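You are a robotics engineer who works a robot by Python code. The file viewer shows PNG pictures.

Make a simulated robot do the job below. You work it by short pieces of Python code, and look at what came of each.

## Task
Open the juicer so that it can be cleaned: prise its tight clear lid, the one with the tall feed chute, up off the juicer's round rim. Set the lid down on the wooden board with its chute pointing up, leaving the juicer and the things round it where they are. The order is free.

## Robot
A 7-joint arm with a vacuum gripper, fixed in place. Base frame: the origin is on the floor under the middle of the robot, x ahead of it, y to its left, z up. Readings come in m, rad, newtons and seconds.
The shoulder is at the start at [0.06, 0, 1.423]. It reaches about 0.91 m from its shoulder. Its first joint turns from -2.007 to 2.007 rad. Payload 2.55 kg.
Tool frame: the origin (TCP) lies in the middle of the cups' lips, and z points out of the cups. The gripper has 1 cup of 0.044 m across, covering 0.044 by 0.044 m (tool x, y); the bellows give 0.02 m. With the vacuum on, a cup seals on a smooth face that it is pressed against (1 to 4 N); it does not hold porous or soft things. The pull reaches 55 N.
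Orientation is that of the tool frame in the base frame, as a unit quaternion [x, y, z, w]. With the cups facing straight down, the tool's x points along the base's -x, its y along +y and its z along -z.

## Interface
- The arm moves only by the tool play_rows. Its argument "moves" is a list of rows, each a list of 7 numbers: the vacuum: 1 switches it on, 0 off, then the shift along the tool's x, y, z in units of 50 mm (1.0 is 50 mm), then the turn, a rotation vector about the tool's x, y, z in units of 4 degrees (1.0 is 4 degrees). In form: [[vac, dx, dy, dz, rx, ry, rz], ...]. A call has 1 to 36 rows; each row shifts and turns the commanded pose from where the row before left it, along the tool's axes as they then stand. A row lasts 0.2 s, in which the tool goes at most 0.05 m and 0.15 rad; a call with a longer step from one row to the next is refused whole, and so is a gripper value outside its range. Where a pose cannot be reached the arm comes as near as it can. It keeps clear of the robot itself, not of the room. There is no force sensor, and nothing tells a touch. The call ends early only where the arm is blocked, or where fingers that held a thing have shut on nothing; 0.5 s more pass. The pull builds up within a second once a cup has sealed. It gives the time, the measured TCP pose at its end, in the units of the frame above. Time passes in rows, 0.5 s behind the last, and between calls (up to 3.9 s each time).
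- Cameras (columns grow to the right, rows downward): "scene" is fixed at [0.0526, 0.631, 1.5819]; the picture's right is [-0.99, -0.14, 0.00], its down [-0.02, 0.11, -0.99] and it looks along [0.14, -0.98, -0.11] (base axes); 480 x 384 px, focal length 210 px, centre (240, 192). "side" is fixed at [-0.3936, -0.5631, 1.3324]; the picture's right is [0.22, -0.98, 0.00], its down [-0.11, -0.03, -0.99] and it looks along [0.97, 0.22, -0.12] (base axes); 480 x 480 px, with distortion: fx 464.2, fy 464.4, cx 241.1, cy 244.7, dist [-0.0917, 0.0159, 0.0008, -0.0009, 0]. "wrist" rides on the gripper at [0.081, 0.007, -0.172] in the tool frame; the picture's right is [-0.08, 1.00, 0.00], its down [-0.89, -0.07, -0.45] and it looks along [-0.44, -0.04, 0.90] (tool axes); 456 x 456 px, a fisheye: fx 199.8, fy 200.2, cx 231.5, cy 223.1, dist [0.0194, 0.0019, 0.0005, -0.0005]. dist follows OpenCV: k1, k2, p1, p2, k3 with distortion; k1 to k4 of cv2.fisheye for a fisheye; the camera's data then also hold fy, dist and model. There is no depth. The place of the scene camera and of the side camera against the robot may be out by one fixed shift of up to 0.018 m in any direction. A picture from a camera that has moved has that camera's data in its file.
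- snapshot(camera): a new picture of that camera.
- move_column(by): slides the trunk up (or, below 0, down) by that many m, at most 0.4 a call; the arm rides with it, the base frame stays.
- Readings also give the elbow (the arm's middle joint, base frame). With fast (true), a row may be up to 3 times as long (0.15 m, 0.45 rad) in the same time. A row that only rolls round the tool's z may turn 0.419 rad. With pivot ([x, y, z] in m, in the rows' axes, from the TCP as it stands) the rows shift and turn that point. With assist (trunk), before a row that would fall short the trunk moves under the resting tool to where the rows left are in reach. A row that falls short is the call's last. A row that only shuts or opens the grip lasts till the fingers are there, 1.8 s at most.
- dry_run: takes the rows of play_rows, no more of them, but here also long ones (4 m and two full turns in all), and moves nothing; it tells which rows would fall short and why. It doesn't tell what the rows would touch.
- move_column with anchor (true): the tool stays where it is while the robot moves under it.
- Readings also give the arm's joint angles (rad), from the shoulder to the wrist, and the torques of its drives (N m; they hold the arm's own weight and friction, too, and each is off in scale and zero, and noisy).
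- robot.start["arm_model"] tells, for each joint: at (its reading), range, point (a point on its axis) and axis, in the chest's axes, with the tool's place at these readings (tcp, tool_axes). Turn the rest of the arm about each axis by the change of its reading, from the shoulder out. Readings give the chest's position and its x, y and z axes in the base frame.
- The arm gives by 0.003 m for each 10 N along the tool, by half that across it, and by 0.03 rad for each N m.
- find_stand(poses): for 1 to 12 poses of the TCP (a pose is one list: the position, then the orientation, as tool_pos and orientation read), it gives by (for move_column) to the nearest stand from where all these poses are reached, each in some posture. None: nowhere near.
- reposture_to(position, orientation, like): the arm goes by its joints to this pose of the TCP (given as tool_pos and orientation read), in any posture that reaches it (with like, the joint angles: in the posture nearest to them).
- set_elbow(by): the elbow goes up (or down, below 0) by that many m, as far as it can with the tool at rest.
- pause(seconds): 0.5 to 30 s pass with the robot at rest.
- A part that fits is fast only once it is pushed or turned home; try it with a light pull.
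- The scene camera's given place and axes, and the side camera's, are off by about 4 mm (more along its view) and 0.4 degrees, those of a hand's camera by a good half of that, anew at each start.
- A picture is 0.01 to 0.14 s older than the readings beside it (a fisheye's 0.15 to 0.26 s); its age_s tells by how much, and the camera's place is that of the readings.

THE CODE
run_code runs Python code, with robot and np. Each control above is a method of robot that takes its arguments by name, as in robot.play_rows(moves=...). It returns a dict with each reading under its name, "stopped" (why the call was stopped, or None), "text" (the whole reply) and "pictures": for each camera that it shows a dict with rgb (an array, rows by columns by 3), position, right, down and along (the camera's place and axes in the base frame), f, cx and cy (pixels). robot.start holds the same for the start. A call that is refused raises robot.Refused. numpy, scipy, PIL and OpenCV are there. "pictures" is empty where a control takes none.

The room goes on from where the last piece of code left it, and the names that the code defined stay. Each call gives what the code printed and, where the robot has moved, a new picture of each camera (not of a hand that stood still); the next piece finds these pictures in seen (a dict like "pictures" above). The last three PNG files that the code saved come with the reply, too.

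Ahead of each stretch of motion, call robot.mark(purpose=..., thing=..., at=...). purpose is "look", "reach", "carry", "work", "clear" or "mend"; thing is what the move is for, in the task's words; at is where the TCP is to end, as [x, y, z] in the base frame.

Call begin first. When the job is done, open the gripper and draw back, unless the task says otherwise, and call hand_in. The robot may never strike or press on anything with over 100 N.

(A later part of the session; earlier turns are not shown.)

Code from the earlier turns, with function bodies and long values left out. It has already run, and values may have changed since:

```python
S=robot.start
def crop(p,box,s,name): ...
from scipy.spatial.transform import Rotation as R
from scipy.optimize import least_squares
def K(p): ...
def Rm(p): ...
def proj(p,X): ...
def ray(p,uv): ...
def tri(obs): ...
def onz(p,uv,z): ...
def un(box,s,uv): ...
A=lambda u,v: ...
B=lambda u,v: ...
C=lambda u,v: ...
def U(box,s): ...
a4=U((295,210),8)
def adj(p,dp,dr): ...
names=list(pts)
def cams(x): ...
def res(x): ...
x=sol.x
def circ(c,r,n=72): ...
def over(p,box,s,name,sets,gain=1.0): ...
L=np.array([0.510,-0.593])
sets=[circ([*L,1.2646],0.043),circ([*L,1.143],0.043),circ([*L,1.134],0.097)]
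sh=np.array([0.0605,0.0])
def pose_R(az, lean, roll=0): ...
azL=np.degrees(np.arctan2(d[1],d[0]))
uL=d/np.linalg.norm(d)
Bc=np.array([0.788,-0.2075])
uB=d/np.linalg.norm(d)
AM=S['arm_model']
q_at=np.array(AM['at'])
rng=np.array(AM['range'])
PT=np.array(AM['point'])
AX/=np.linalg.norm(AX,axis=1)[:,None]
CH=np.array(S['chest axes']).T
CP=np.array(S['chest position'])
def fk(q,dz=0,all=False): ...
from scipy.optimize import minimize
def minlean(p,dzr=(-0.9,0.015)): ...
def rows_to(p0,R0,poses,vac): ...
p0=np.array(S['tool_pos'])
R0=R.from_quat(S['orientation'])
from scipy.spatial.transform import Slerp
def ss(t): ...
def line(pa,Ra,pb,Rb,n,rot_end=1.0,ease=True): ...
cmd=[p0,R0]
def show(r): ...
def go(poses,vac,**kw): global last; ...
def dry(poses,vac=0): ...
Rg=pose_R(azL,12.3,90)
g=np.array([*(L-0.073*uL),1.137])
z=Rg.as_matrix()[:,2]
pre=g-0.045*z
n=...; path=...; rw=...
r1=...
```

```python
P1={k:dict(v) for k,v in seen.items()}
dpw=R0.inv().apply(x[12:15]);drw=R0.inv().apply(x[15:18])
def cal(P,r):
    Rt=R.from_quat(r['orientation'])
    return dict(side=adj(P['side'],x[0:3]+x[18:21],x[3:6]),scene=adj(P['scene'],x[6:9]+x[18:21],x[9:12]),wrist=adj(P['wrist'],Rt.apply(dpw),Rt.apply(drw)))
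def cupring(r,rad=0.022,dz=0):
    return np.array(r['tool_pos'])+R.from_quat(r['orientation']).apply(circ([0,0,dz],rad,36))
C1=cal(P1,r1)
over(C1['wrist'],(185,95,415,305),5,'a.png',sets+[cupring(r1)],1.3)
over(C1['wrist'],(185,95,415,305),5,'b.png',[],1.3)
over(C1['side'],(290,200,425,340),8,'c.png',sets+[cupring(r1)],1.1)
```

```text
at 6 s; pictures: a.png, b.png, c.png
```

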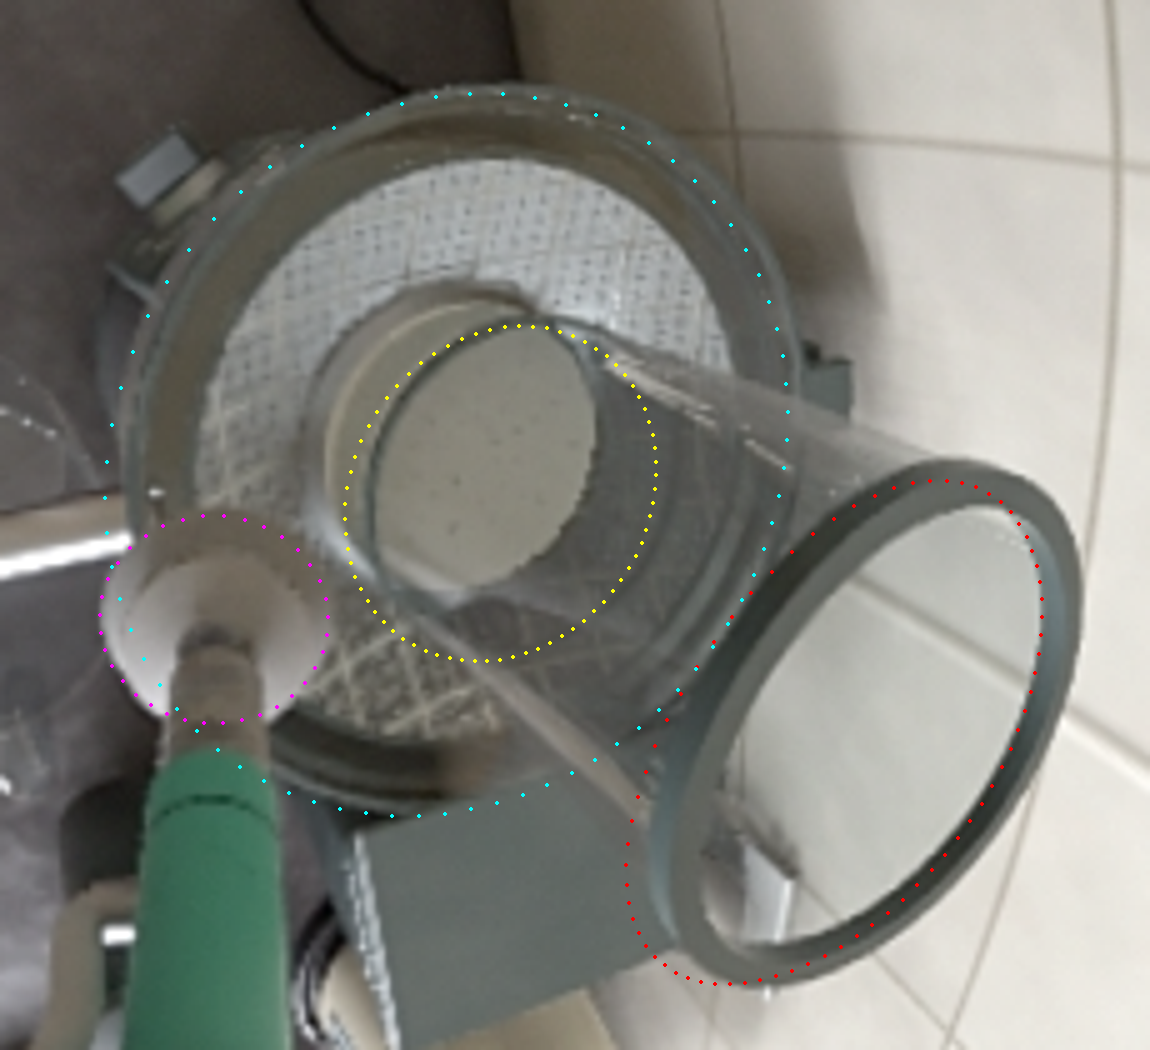

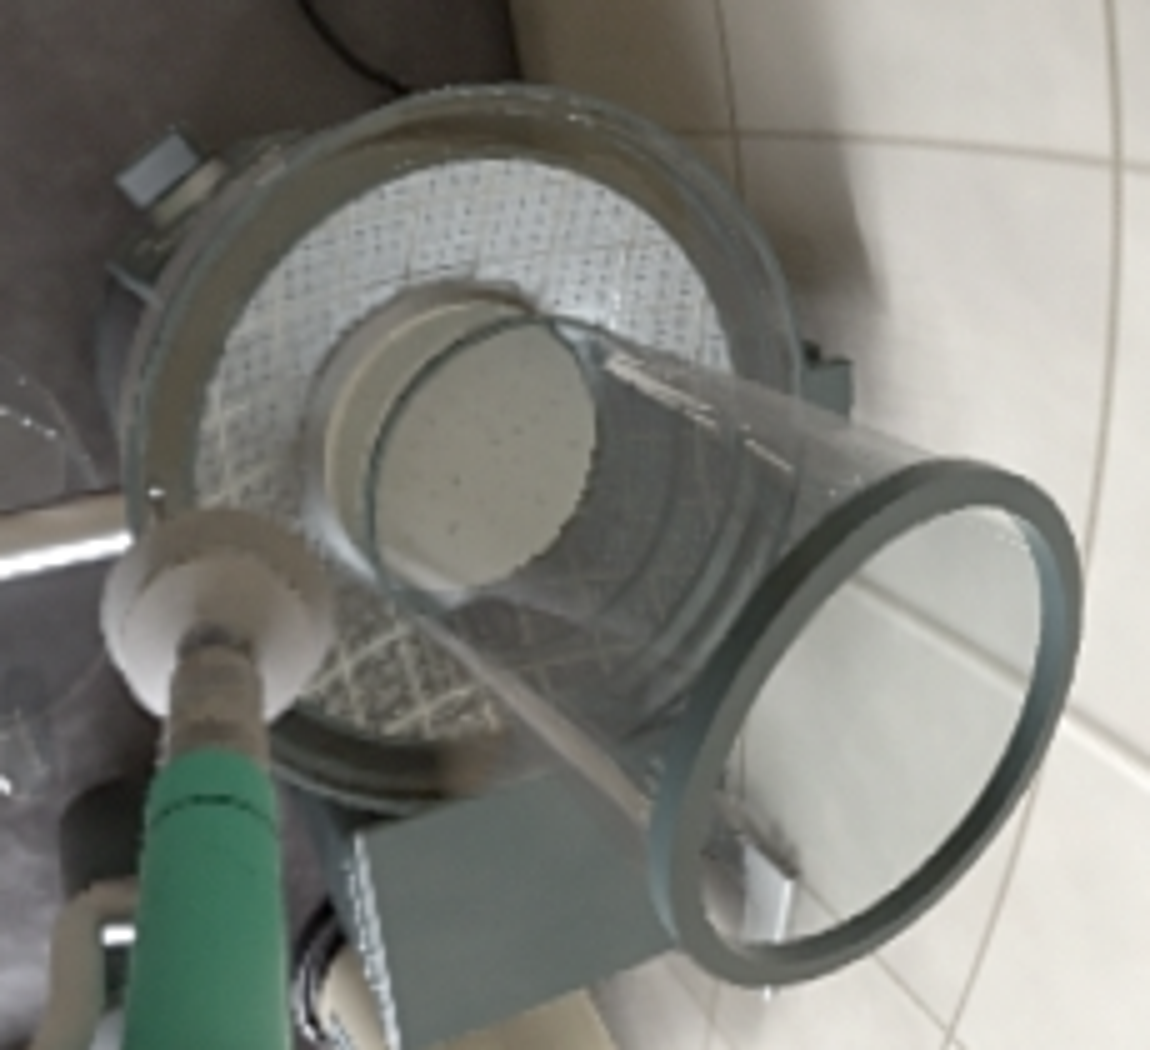

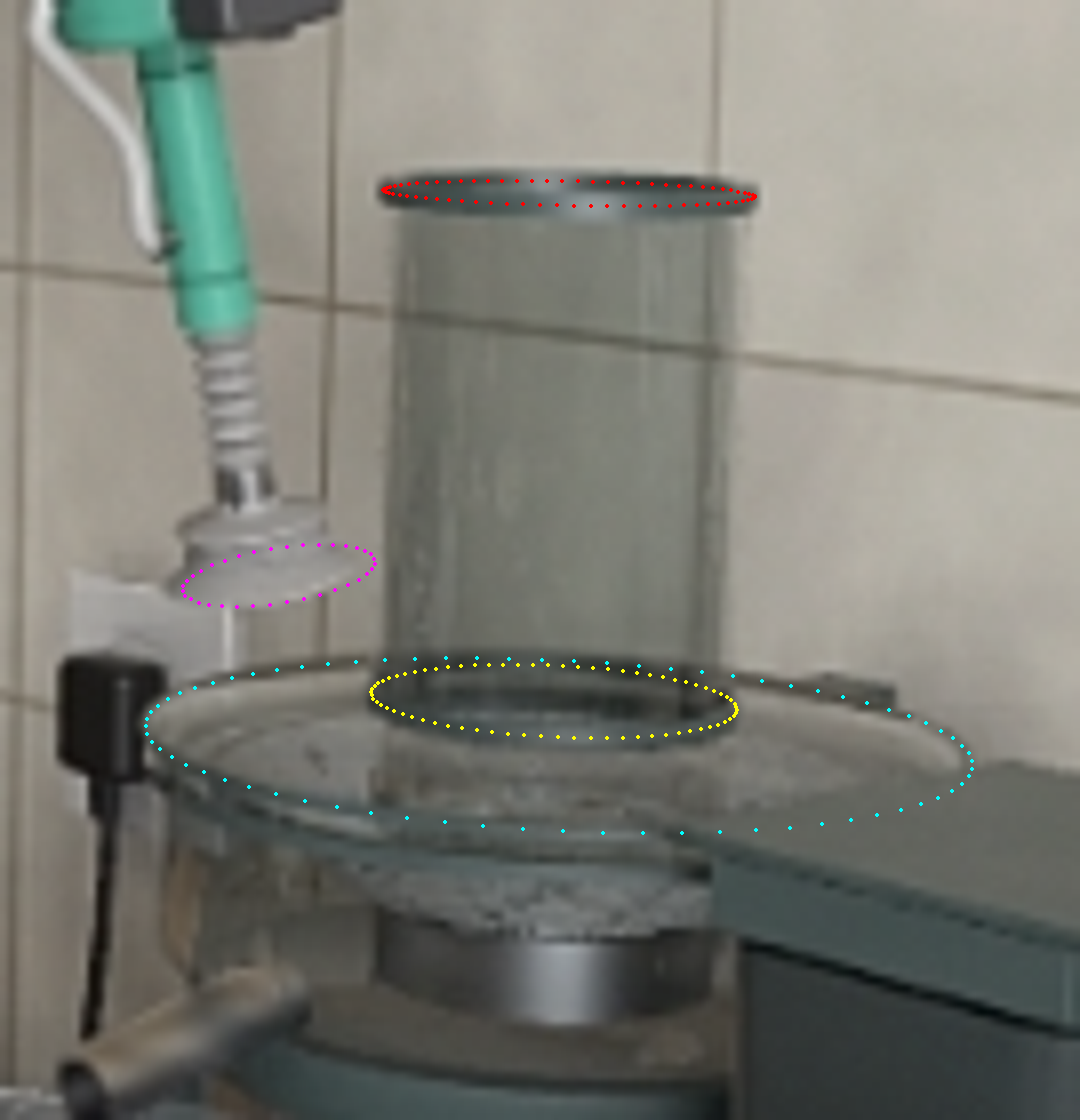

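```python
w=U((185,95),5);s5=U((290,200),8)
rimW=[w(*p) for p in [(500,83),(600,97),(680,145),(750,225),(790,310),(803,400),(400,98),(240,192),(170,290),(135,370),(120,450),(125,520),(300,790),(400,812)]]
colW=[w(*p) for p in [(364,500),(379,420),(428,355),(490,321),(560,313),(373,570),(682,470),(662,560)]]
topW=[w(*p) for p in [(950,457),(1040,490),(1082,600),(1050,740),(970,860),(870,950),(760,987),(672,860),(740,670),(850,525)]]
rimS=[s5(*p) for p in [(143,730),(200,688),(280,667),(360,657),(740,672),(800,685),(900,712),(960,745)]]
def cd(p,c,r,uvs):
    Q=proj(p,circ(c,r,720));out=[]
    for uv in uvs:
        i=np.argmin(np.linalg.norm(Q-uv,axis=1));t=Q[(i+1)%720]-Q[i-1];t/=np.linalg.norm(t);e=uv-Q[i]
        out.append(t[0]*e[1]-t[1]*e[0])
    return np.array(out)
R1=R.from_quat(r1['orientation']);N=len(x)
def w1(y): return adj(P1['wrist'],R1.apply(R0.inv().apply(y[12:15])),R1.apply(R0.inv().apply(y[15:18])))
def res2(y):
    c=cams(y);cw=w1(y);e=y[N:]
    r=[res(y[:N])*0.7]
    r.append(cd(cw,[e[0],e[1],e[2]],e[3],rimW)/.6)
    r.append(cd(c['side'],[e[0],e[1],e[2]],e[3],rimS)/.6)
    r.append(cd(cw,[e[0],e[1],e[4]],e[5],colW)/.6)
    r.append(cd(cw,[e[0],e[1],e[6]],e[7],topW)/1.)
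    r.append((proj(c['side'],[e[0],e[1],e[4]])[0]-a4(513,620))/.4)
    r.append((proj(c['side'],[e[0],e[1],e[6]-.003])[0]-a4(528,113))/.4)
    r.append(cd(c['side'],[e[0],e[1],e[6]-.003],e[7],[a4(338,110),a4(719,117)])/.6)
    r.append((proj(c['side'],r1['tool_pos'])[0]-s5(258,578))/.4)
    r.append((proj(cw,r1['tool_pos'])[0]-w(218,620))/.4)
    r.append((y[21:23]-e[:2])/.001)
    r.append((proj(cw,y[30:33])[0]-(124.5,89))/1.)
    return np.concatenate(r)
sol2=least_squares(res2,np.r_[x,0.513,-0.597,1.134,.097,1.143,.043,1.267,.044],x_scale=0.01);y=sol2.x
print(y[N:],sol2.cost);print(y[:21].reshape(-1,3));print(sol2.fun[len(res(x)):].round(1))
for i,n in enumerate(names): print(n,y[21+3*i:24+3*i])
e=y[N:]
sets=[circ([e[0],e[1],e[6]],e[7]),circ([e[0],e[1],e[4]],e[5]),circ(e[:3],e[3])]
xs=x.copy();x=y[:N].copy();dpw=R0.inv().apply(x[12:15]);drw=R0.inv().apply(x[15:18])
C1=cal(P1,r1)
over(C1['wrist'],(185,95,415,305),5,'a.png',sets+[cupring(r1)],1.3)
over(C1['side'],(290,200,425,340),8,'c.png',sets+[cupring(r1)],1.1)
```

```text
[ 0.514  -0.5973  1.132   0.0997  1.1427  0.0455  1.2678  0.0447] 23.66326509835891
[[ 0.0004 -0.0032  0.0012]
 [-0.0013  0.0059  0.0009]
 [-0.0001  0.0027 -0.0018]
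 [ 0.0095  0.005   0.0034]
 [ 0.0014  0.0037  0.0028]
 [-0.0015  0.0029  0.0035]
 [ 0.0014 -0.0019 -0.0022]]
[-0.6  0.5 -0.7 -1.2 -0.4 -0.4 -0.6  1.   0.5  1.1  0.8 -1.1  0.8  0.  -1.  -0.6  0.3  0.8  1.1  0.6  0.3 -0.4 -1.3  1.   1.  -0.2 -0.5 -1.2  0.
  1.8  2.  -1.   0.2  0.3 -0.5 -0.   0.3 -0.8 -1.   0.1 -0.3 -1.1  0.   0.   0.1 -0.2  1.1 -0.8 -0.8  0.2  0.   0.  -0.3  0.8]
ctop [ 0.514  -0.5972  1.2644]
cbase [ 0.513  -0.5975  1.1421]
spout [ 0.4095 -0.4954  1.07  ]
potato [ 0.5305 -0.2956  0.9327]
bFR [ 0.722  -0.3322  0.9252]
bBR [ 0.8907 -0.3108  0.9235]
bFL [ 0.693  -0.1056  0.9248]
bBL [ 0.8594 -0.0855  0.9241]
pknob [ 0.2505 -0.6617  1.1074]
plug [ 0.8014 -0.4639  1.0716]
at 6 s; pictures: a.png, c.png
```

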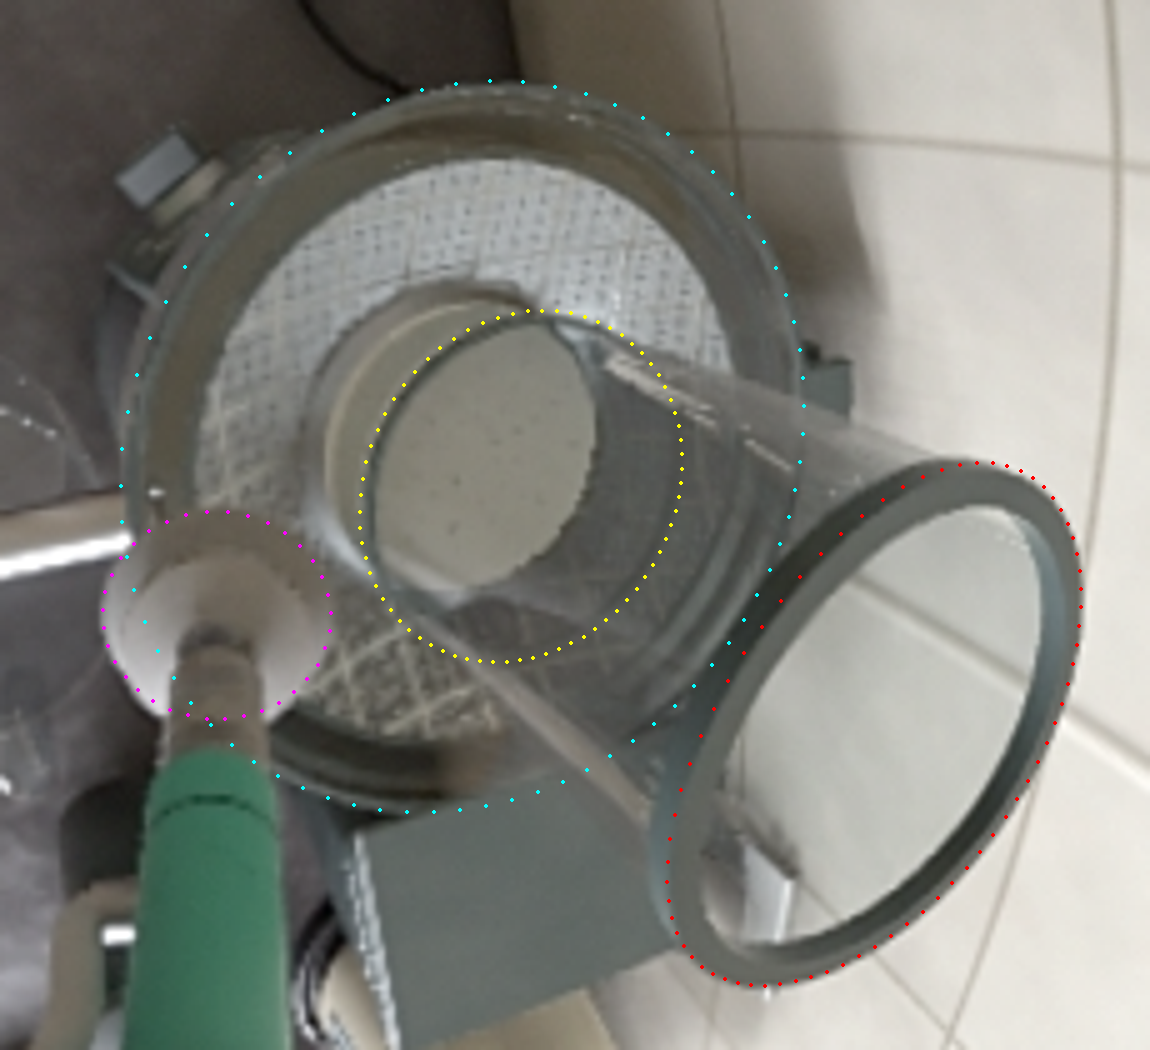

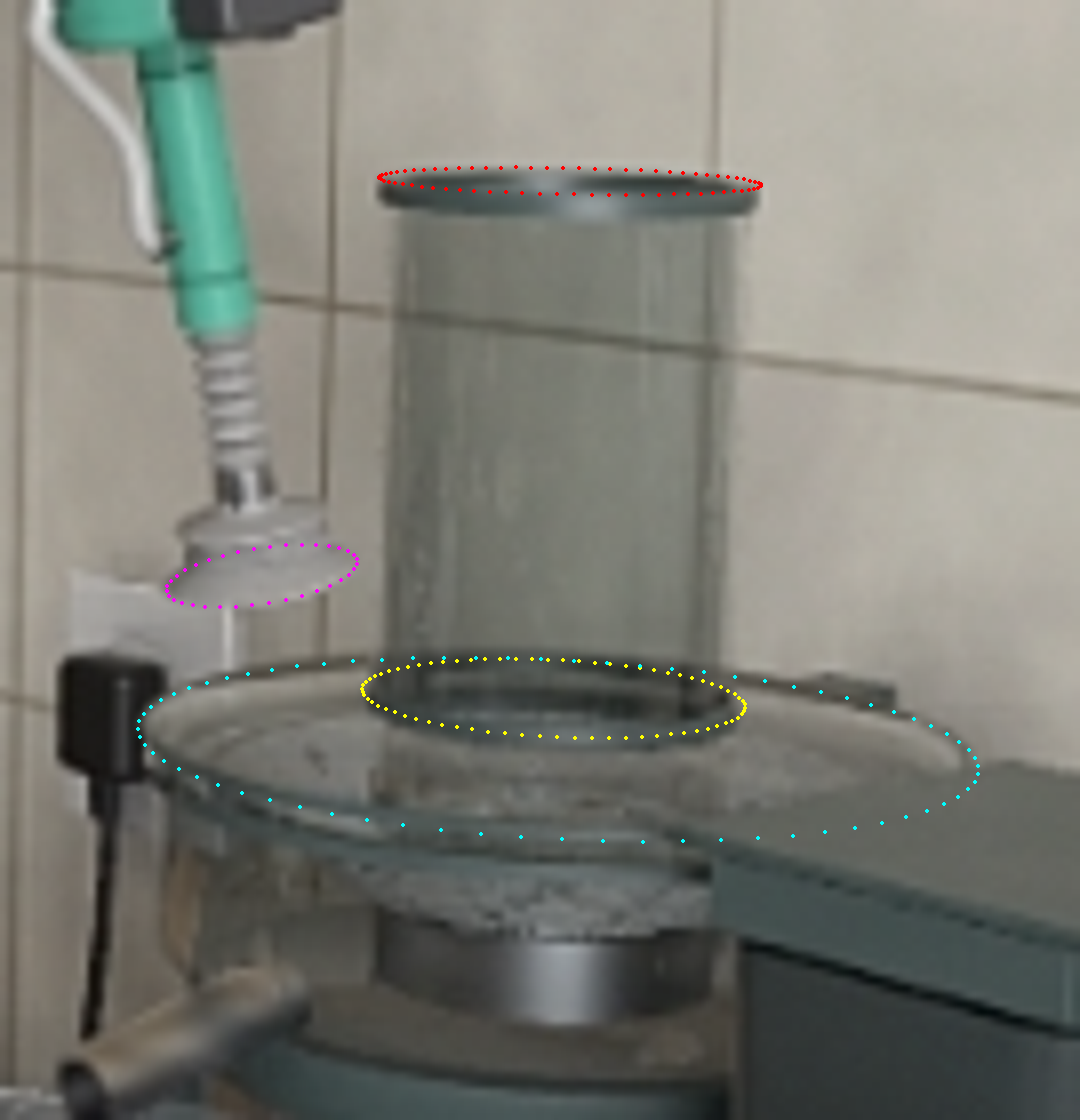

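```python
CC=cams(x);L=e[:2].copy();d=L-sh;azL=np.degrees(np.arctan2(d[1],d[0]));uL=d/np.linalg.norm(d)
c5=U((0,185),10);b5=U((165,205),14)
h1=tri([(CC['side'],a4(590,745)),(C1['wrist'],w(357,838)),(CC['wrist'],c5(297,268))]);print(h1)
h2=tri([(CC['scene'],b5(553,385)),(CC['wrist'],c5(275,535))]);print(h2, onz(CC['wrist'],c5(275,535),h1[0][2]))
h2=onz(CC['wrist'],c5(275,535),h1[0][2]);t=(h2-h1[0])[:2];t/=np.linalg.norm(t);dd=L-h1[0][:2];print('dist',t[0]*dd[1]-t[1]*dd[0],t)
over(C1['wrist'],(230,215,330,300),10,'a.png',[],1.5)
over(C1['wrist'],(320,140,380,200),14,'b.png',[],1.5)
for lean in [11,11.5,12,12.5,13]:
    Rg=pose_R(azL,lean,90);g=np.array([*(L-0.074*uL),1.137])
    print(lean);dry(line(cmd[0],cmd[1],g,Rg,5)+[(g-[0,0,.008],Rg)])
```

```text
(array([ 0.4091, -0.6139,  1.1383]), [array([ 1.6, -0.6]), array([-2.3, -0.6]), array([0. , 0.4])])
(array([ 0.4955, -0.713 ,  1.1298]), [array([-0.1,  0. ]), array([-0.1, -0.1])]) [ 0.4916 -0.6963  1.1383]
dist 0.08593235789797848 [ 0.7077 -0.7065]
11
would fall short: row 1, 3, 5 (row 1: joint 6 at its end (1 is at the shoulder); short by 0.005 m and 0.0 rad; no clear posture reaches the last pose from here; it does with the tool turned by [-0.035, -0.262, 0.035] rad about the base axes; with assist the robot looks for a place from which the rows are in reach)
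11.5
would fall short: row 2, 4 (row 2: joint 6 at its end (1 is at the shoulder); short by 0.012 m and 0.0 rad; no clear posture reaches the last pose from here; it does with the tool turned by [-0.035, -0.262, 0.035] rad about the base axes; with assist the robot looks for a place from which the rows are in reach)
12
would fall short: row 3 (row 3: joint 6 at its end (1 is at the shoulder); short by 0.014 m and 0.0 rad; no clear posture reaches the last pose from here; it does with the tool turned by [-0.035, -0.262, 0.035] rad about the base axes; with assist the robot looks for a place from which the rows are in reach)
12.5
every row is in reach
13
every row is in reach
at 6 s; pictures: scene, wrist, side, a.png, b.png
```

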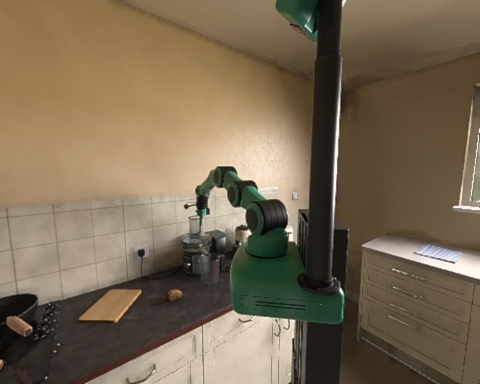

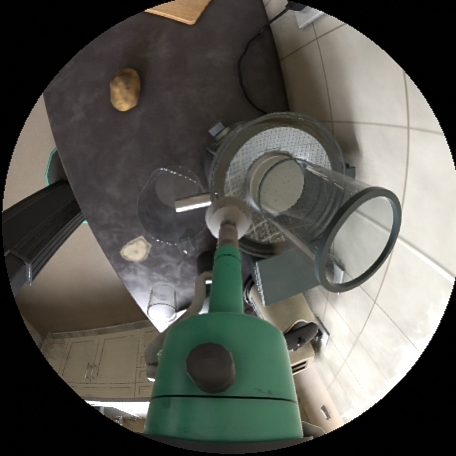

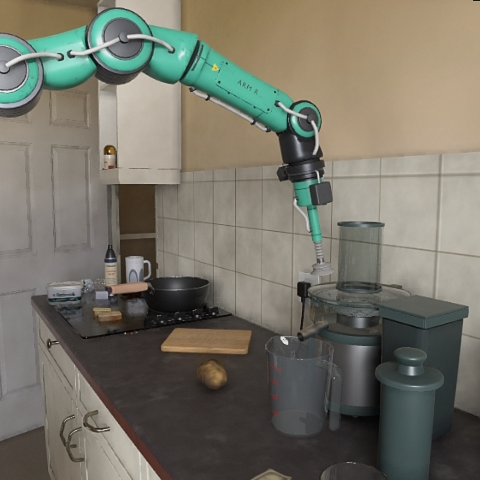

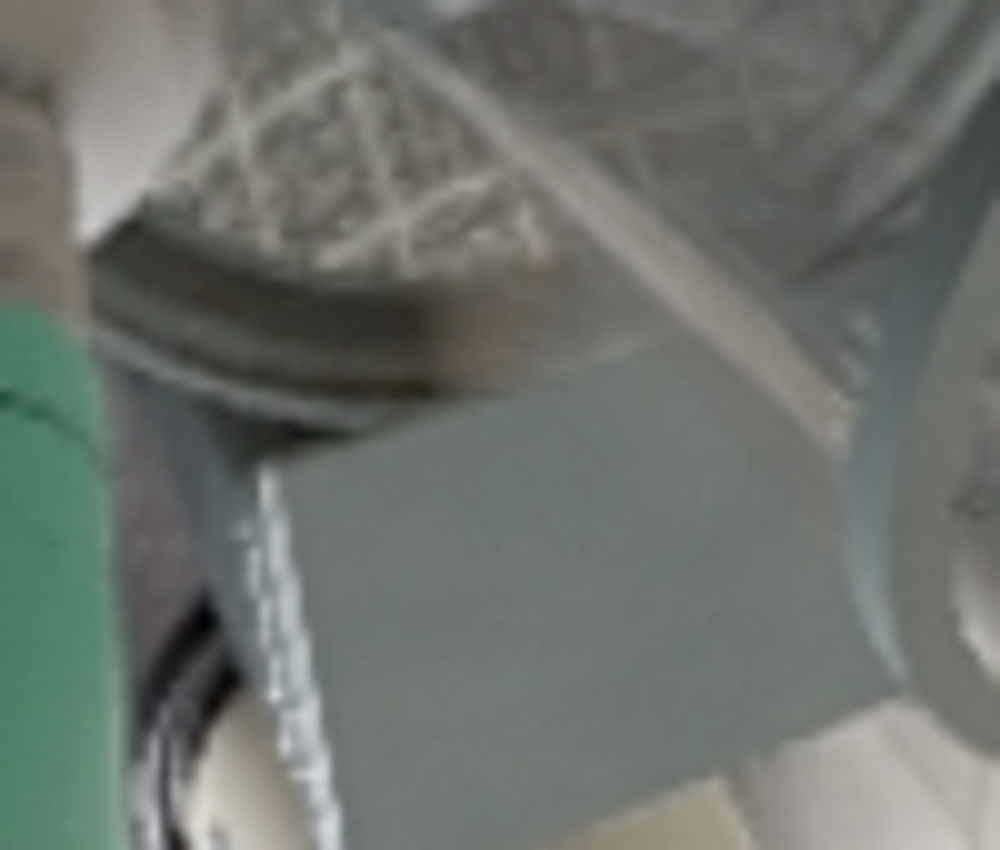

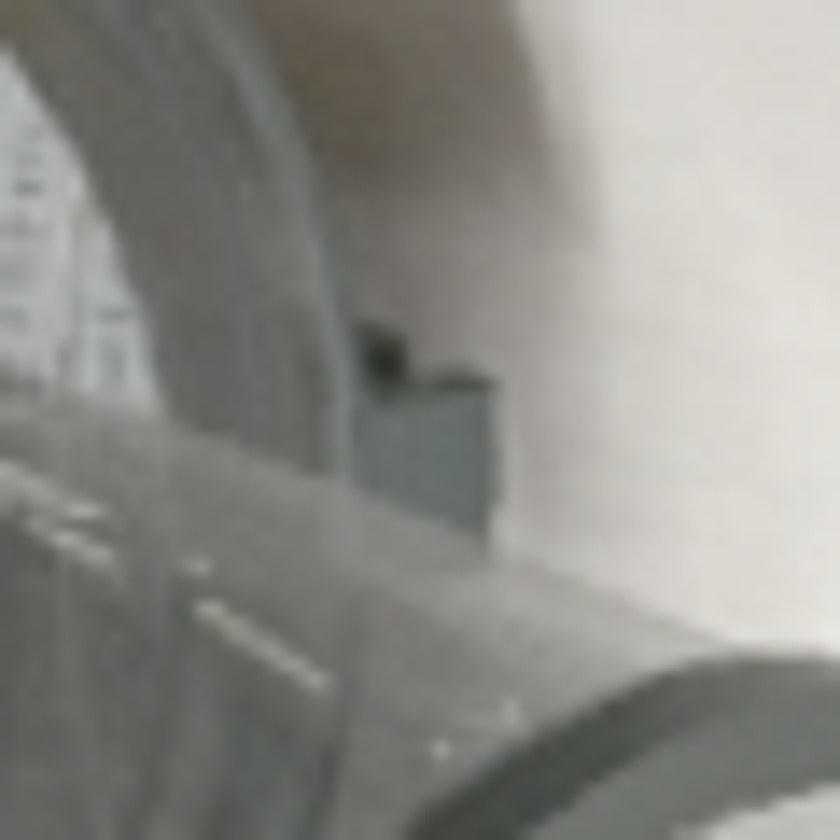

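```python
Rg=pose_R(azL,12.2,90);g=np.array([*(L-0.0725*uL),1.137]);z=Rg.as_matrix()[:,2]
gp=g+0.009*z
path=line(cmd[0],cmd[1],gp,Rg,7)
leans=[12.4,12.5,12.5,12.4,12.3,12.2,12.2]
path=[(p,pose_R(azL,l,90)) for (p,_),l in zip(path,leans)]
path+= [path[-1]]*3
if dry(path,1):
    robot.mark(purpose='reach',thing='clear lid of the juicer',at=list(map(float,gp)))
    r2=go(path,1)
    C2=cal(r2['pictures'],r2) if len(r2['pictures'])==3 else None
    print(r2['pictures'].keys())
    if C2:
        over(C2['wrist'],(175,95,415,305),5,'a.png',sets+[cupring(r2)],1.3)
        over(C2['side'],(290,200,425,340),8,'c.png',[cupring(r2)],1.1)
```

```text
would fall short: row 5 (row 5: joint 6 at its end (1 is at the shoulder); short by 0.008 m and 0.0 rad; no clear posture reaches the last pose from here; it does with the tool turned by [-0.035, -0.262, 0.035] rad about the base axes; with assist the robot looks for a place from which the rows are in reach)
at 6 s; pictures: scene, wrist, side
```

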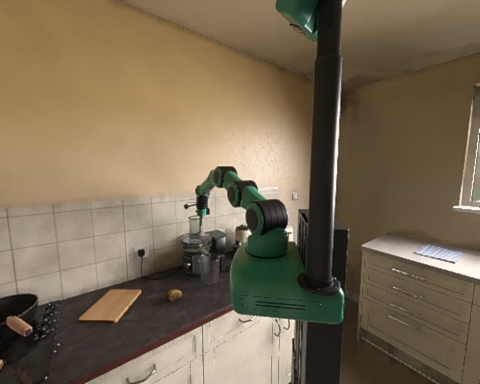

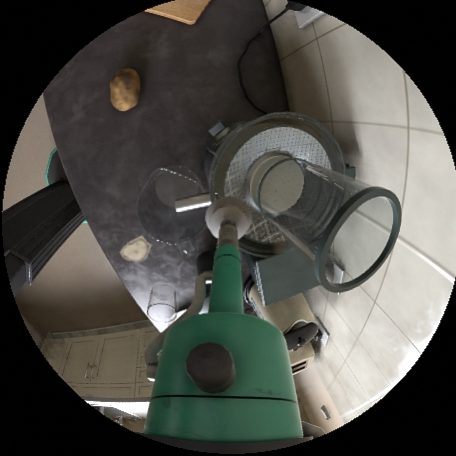

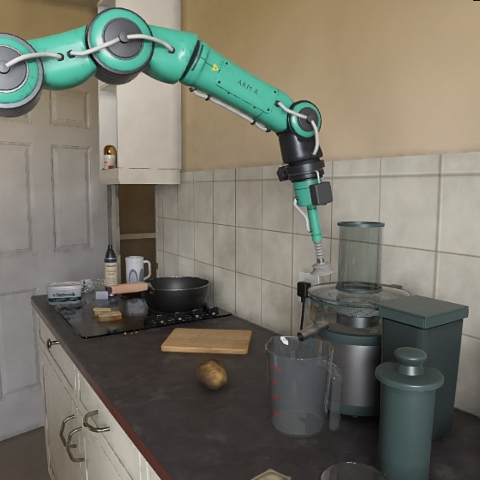

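```python
Rg=pose_R(azL,12.7,90);g=np.array([*(L-0.073*uL),1.137]);z=Rg.as_matrix()[:,2]
gp=g+0.009*z
path=line(cmd[0],cmd[1],gp,Rg,7,rot_end=0.5)
path+= [path[-1]]*3
def views(r,ex=[]):
    P=r['pictures']
    if len(P)<3:
        P={c:robot.snapshot(camera=c)['pictures'][c] for c in('side','scene','wrist')}
    return cal(P,r)
if dry(path,1):
    robot.mark(purpose='reach',thing='clear lid of the juicer',at=list(map(float,gp)))
    r2=go(path,1)
    C2=views(r2)
    over(C2['wrist'],(175,95,415,305),5,'a.png',sets+[cupring(r2)],1.3)
    over(C2['side'],(290,200,425,340),8,'c.png',[cupring(r2)],1.1)
```

```text
every row is in reach
time: 7.7
tool_pos: [0.4713, -0.5438, 1.1353]
orientation: [0.942, 0.315, 0.036, 0.11]
joint angles: [0.922, 1.415, -0.209, 0.705, -0.003, 1.005, 1.574]
joint torques: [-0.1, 8.02, 7.13, 7.99, 0.1, 6.79, 0.04]
elbow: [0.2503, -0.2494, 1.4708]
joints allow a turn about the tool's z of: [0.0, 0.0]
trunk travel left (down, up): [-0.975, 0.015]
chest position: [-0.0037, 0.0035, 1.4229]
chest axes: [[1.0, 0.0, 0.0023], [0.0, 1.0, -0.0027], [-0.0023, 0.0027, 1.0]]
err [ 0.0002 -0.0031  0.0071] [-0.5237 -0.2899 -0.2381]
at 8 s; pictures: scene, wrist, side, a.png, c.png
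```

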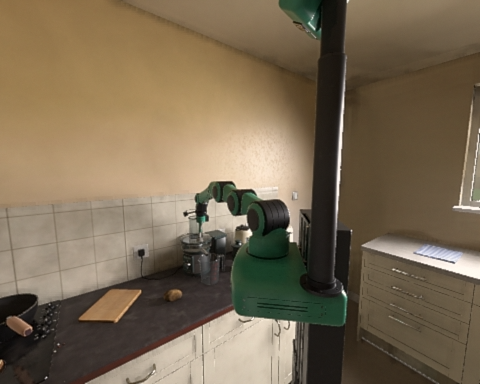

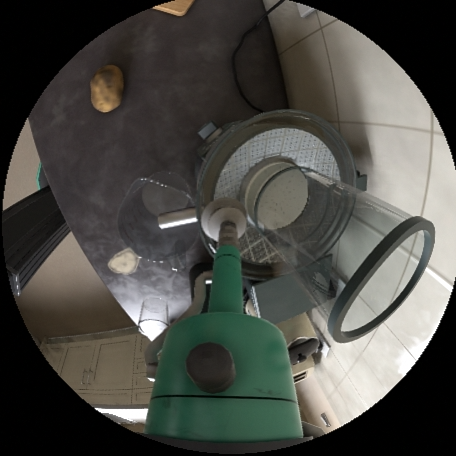

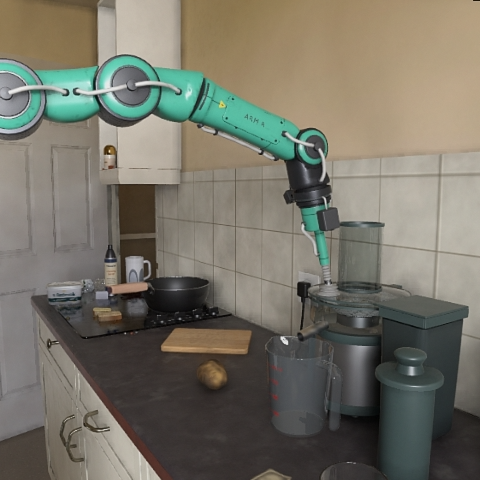

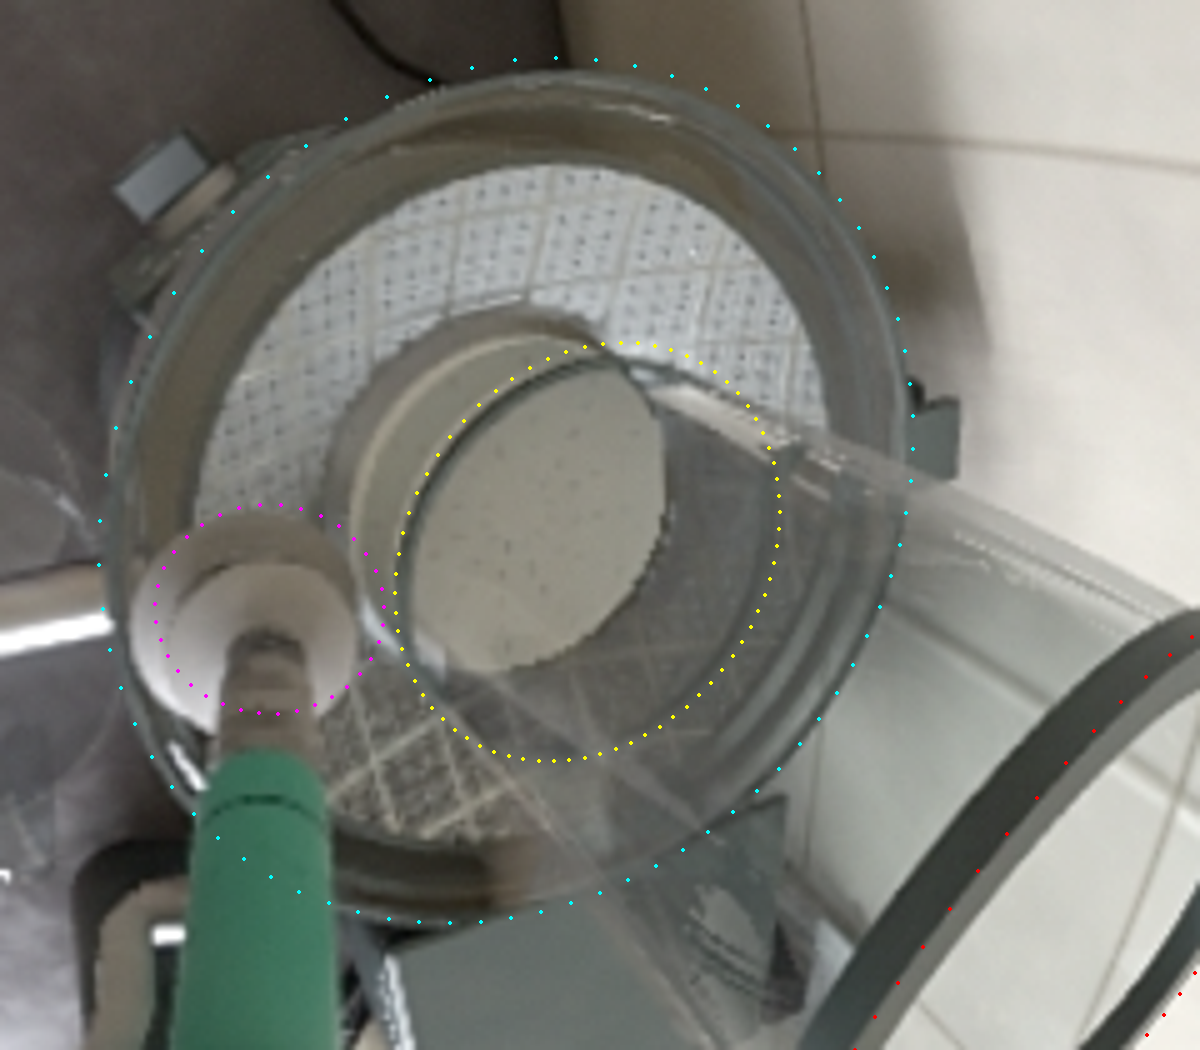

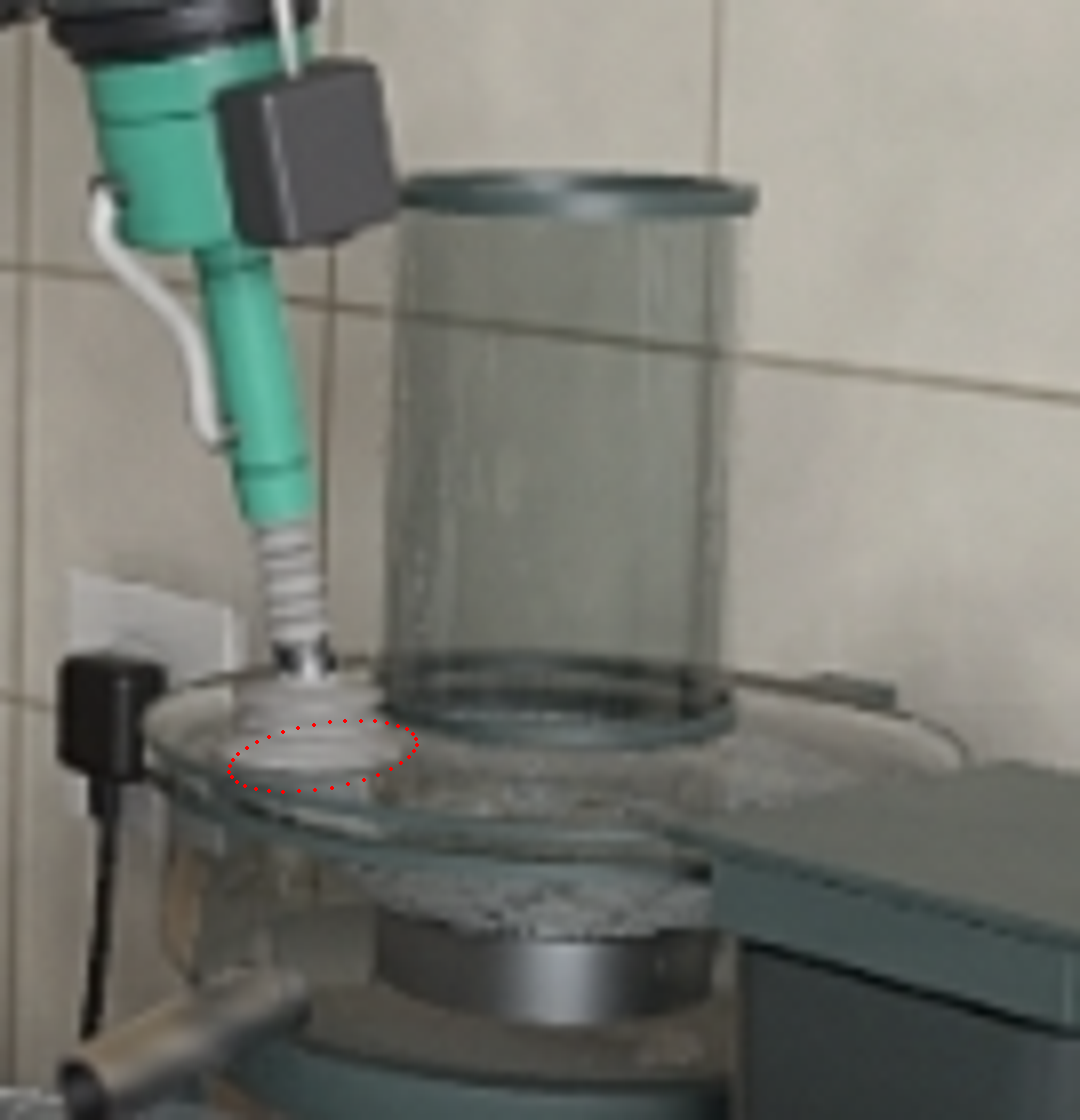

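```python
pl=np.array([*(gp[:2]+0.001*uL),1.154]);Rl=pose_R(azL,13.8,90)
path=line(cmd[0],cmd[1],pl,Rl,8,ease=False)
if dry(path,1):
    robot.mark(purpose='work',thing='clear lid of the juicer',at=list(map(float,pl)))
    r3=go(path,1)
    C3=views(r3)
    over(C3['wrist'],(175,95,415,305),5,'a.png',sets+[cupring(r3)],1.3)
    over(C3['side'],(260,200,480,450),4.5,'c.png',sets,1.1)
```

```text
every row is in reach
time: 9.8
tool_pos: [0.4697, -0.5425, 1.1382]
orientation: [0.942, 0.315, 0.035, 0.107]
joint angles: [0.923, 1.342, -0.188, 0.796, -0.002, 0.965, 1.573]
joint torques: [0.08, -5.88, -0.83, 1.66, -0.02, 1.17, 0.06]
elbow: [0.2468, -0.2499, 1.488]
joints allow a turn about the tool's z of: [1.396, -4.538]
trunk travel left (down, up): [-0.975, 0.015]
chest position: [0.0002, -0.0009, 1.4234]
chest axes: [[1.0, 0.0001, -0.0006], [-0.0001, 1.0, 0.0007], [0.0006, -0.0007, 1.0]]
err [-0.002  -0.001  -0.0158] [ 0.6412  0.5904 -0.2389]
at 10 s; pictures: scene, wrist, side, a.png, c.png
```

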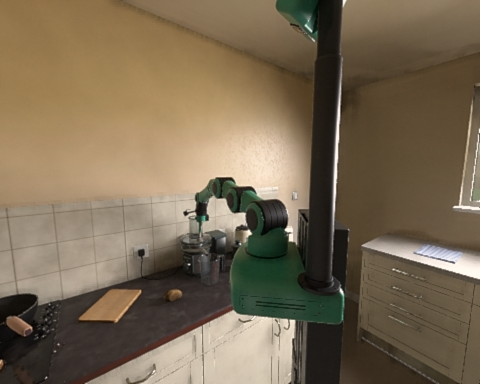

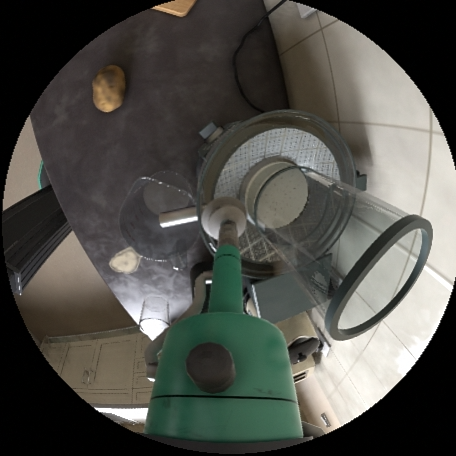

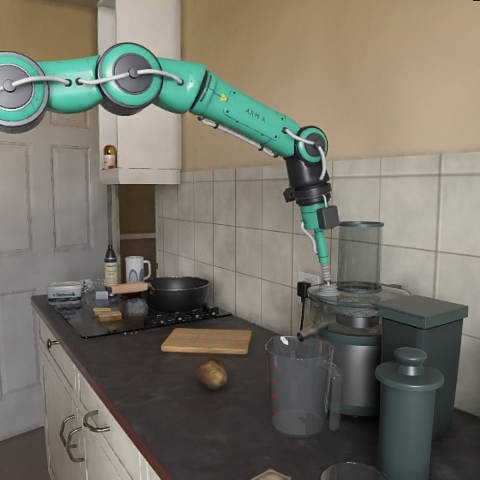

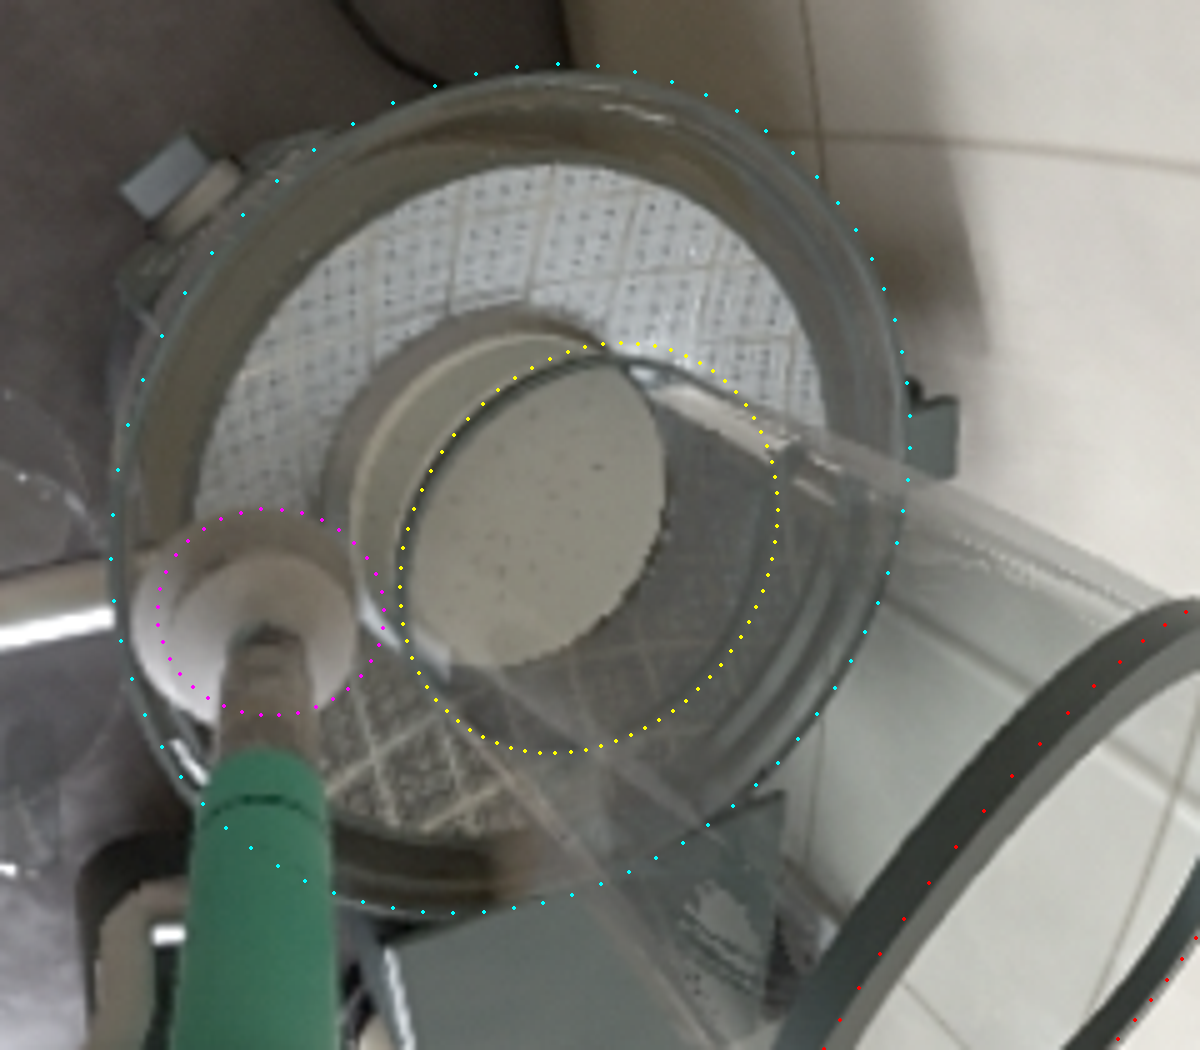

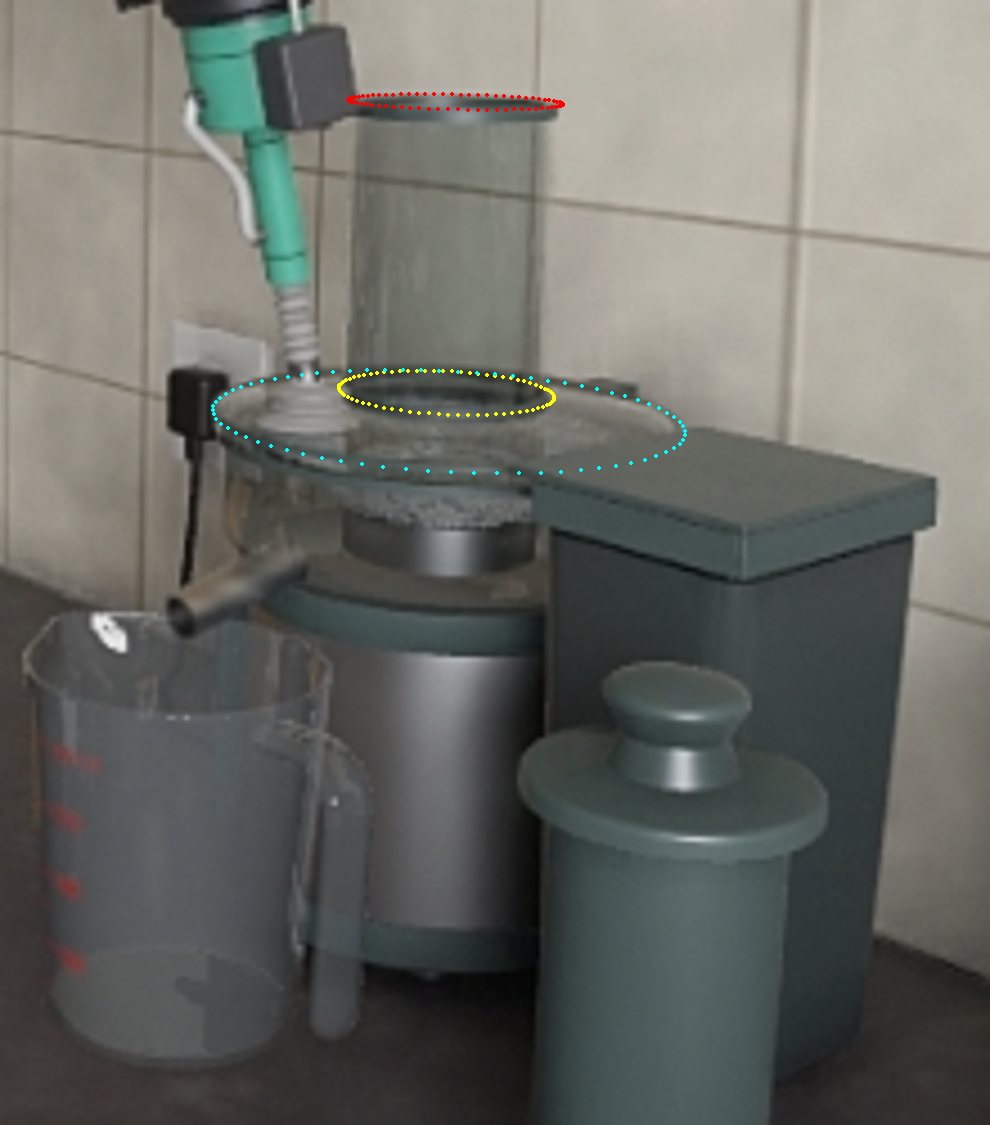

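```python
def fkr(r,q=None):
    global CH,CP
    o=(CH,CP);CH=np.array(r['chest axes']).T;CP=np.array(r['chest position'])
    out=fk(np.array(r['joint angles']) if q is None else q,all=True);CH,CP=o;return out
for r in (S,r1,r2,r3):
    p,M,js=fkr(r);print(p,np.array(r['tool_pos'])-p,np.degrees(np.arccos(-M[2,2])),np.degrees(np.arccos(-R.from_quat(r['orientation']).as_matrix()[2,2])))
    print('   arms',[(round(float((p-js[i])[:2]@uL),3),round(float((js[i]-p)[2]),3)) for i in(1,2,3,5)], np.array(r['joint torques'])[[1,2,3,5]])
def force(r,tau0=np.array([-17.8,-8.4,-4.8,-0.19])):
    p,M,js=fkr(r);u=(p[:2]-sh);u/=np.linalg.norm(u)
    A_=np.array([[(p-js[i])[:2]@u,(js[i]-p)[2],1] for i in(1,2,3,5)]);b=np.array(r['joint torques'])[[1,2,3,5]]-tau0
    s2=np.linalg.lstsq(A_[:,:2],b,rcond=None)[0];s3=np.linalg.lstsq(A_[:3,:2],b[:3],rcond=None)[0]
    print('push down, push inward',s2,'res',b-A_[:,:2]@s2,'| w/o j6',s3,b-A_[:,:2]@s3)
force(r2);force(r3)
print(robot.dry_run(moves=[[1,0,0,0,0,0,0]])['text'])
print(robot.snapshot(camera='side')['text'])
```

```text
code16:7: RuntimeWarning: invalid value encountered in arccos
  p,M,js=fkr(r);print(p,np.array(r['tool_pos'])-p,np.degrees(np.arccos(-M[2,2])),np.degrees(np.arccos(-R.from_quat(r['orientation']).as_matrix()[2,2])))
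[ 0.3956 -0.044   1.3103] [-0.0005  0.0026  0.0007] nan 0.0
   arms [(0.237, 0.112), (0.219, 0.267), (0.196, 0.425), (0.0, 0.273)] [-6.86 -4.5  -4.49  0.01]
[ 0.458  -0.5308  1.1796] [0.0013 0.0016 0.    ] 12.304802567598266 12.417132875506946
   arms [(0.661, 0.244), (0.515, 0.302), (0.363, 0.356), (0.058, 0.267)] [-17.01  -7.82  -4.79  -0.19]
[ 0.47   -0.5448  1.1342] [0.0013 0.001  0.0011] 13.08940330803515 13.292843828012568
   arms [(0.686, 0.289), (0.531, 0.314), (0.372, 0.337), (0.062, 0.266)] [8.02 7.13 7.99 6.79]
[ 0.469  -0.5434  1.139 ] [ 0.0007  0.0009 -0.0008] 12.892240367361838 12.932781102334244
   arms [(0.679, 0.285), (0.526, 0.32), (0.368, 0.35), (0.061, 0.266)] [-5.88 -0.83  1.66  1.17]
push down, push inward [28.6333 10.8929] res [ 3.023  -3.1012 -1.5316  2.3147] | w/o j6 [39.9368 -9.946 ] [ 1.2904 -2.5651  1.2829  7.1581]
push down, push inward [16.3082  0.4831] res [ 0.7163 -1.1578  0.2937  0.2392] | w/o j6 [17.3089 -1.3268] [ 0.5523 -1.1047  0.5601  0.6599]
every row is in reach
taken
at 10 s; pictures: scene, wrist, side
```

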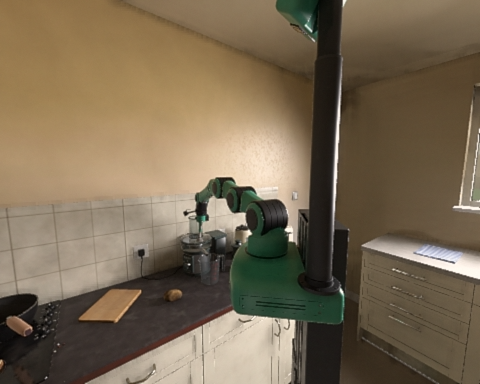

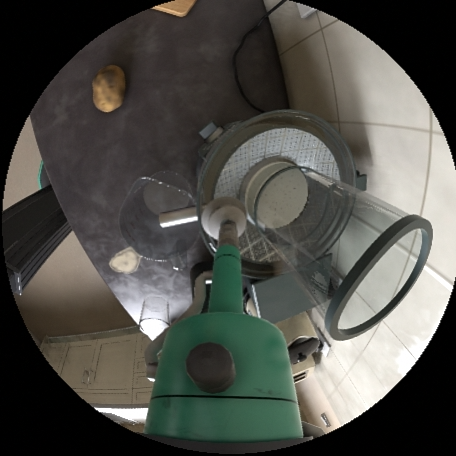

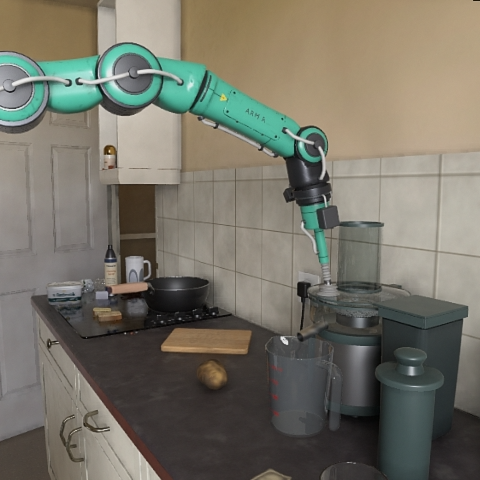

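```python
pl=cmd[0]+[0,0,0.016];Rl=pose_R(azL,15.0,90)
path=line(cmd[0],cmd[1],pl,Rl,7,ease=False)
if dry(path,1):
    robot.mark(purpose='work',thing='clear lid of the juicer',at=list(map(float,pl)))
    r4=go(path,1);force(r4)
    C4=views(r4)
    over(C4['wrist'],(175,95,415,305),5,'a.png',sets+[cupring(r4)],1.3)
    over(C4['side'],(260,180,480,450),4.5,'c.png',sets,1.1)
```

```text
every row is in reach
time: 11.7
tool_pos: [0.4669, -0.5383, 1.1467]
orientation: [0.942, 0.318, 0.034, 0.106]
joint angles: [0.923, 1.297, -0.178, 0.85, -0.003, 0.949, 1.571]
joint torques: [-0.36, -10.11, -3.47, -0.9, 0.36, 0.19, 0.06]
elbow: [0.2444, -0.243, 1.4994]
joints allow a turn about the tool's z of: [1.396, -4.538]
trunk travel left (down, up): [-0.975, 0.015]
chest position: [0.0002, -0.0011, 1.4235]
chest axes: [[1.0, 0.0, -0.0006], [0.0, 1.0, 0.0009], [0.0006, -0.0009, 1.0]]
err [-0.0048  0.0032 -0.0233] [1.6542 1.4994 0.0739]
push down, push inward [11.5124 -1.4646] res [ 0.3481 -0.6103  0.2177  0.0793] | w/o j6 [11.8163 -2.0128] [ 0.2961 -0.5932  0.3022  0.207 ]
at 12 s; pictures: scene, wrist, side, a.png, c.png
```

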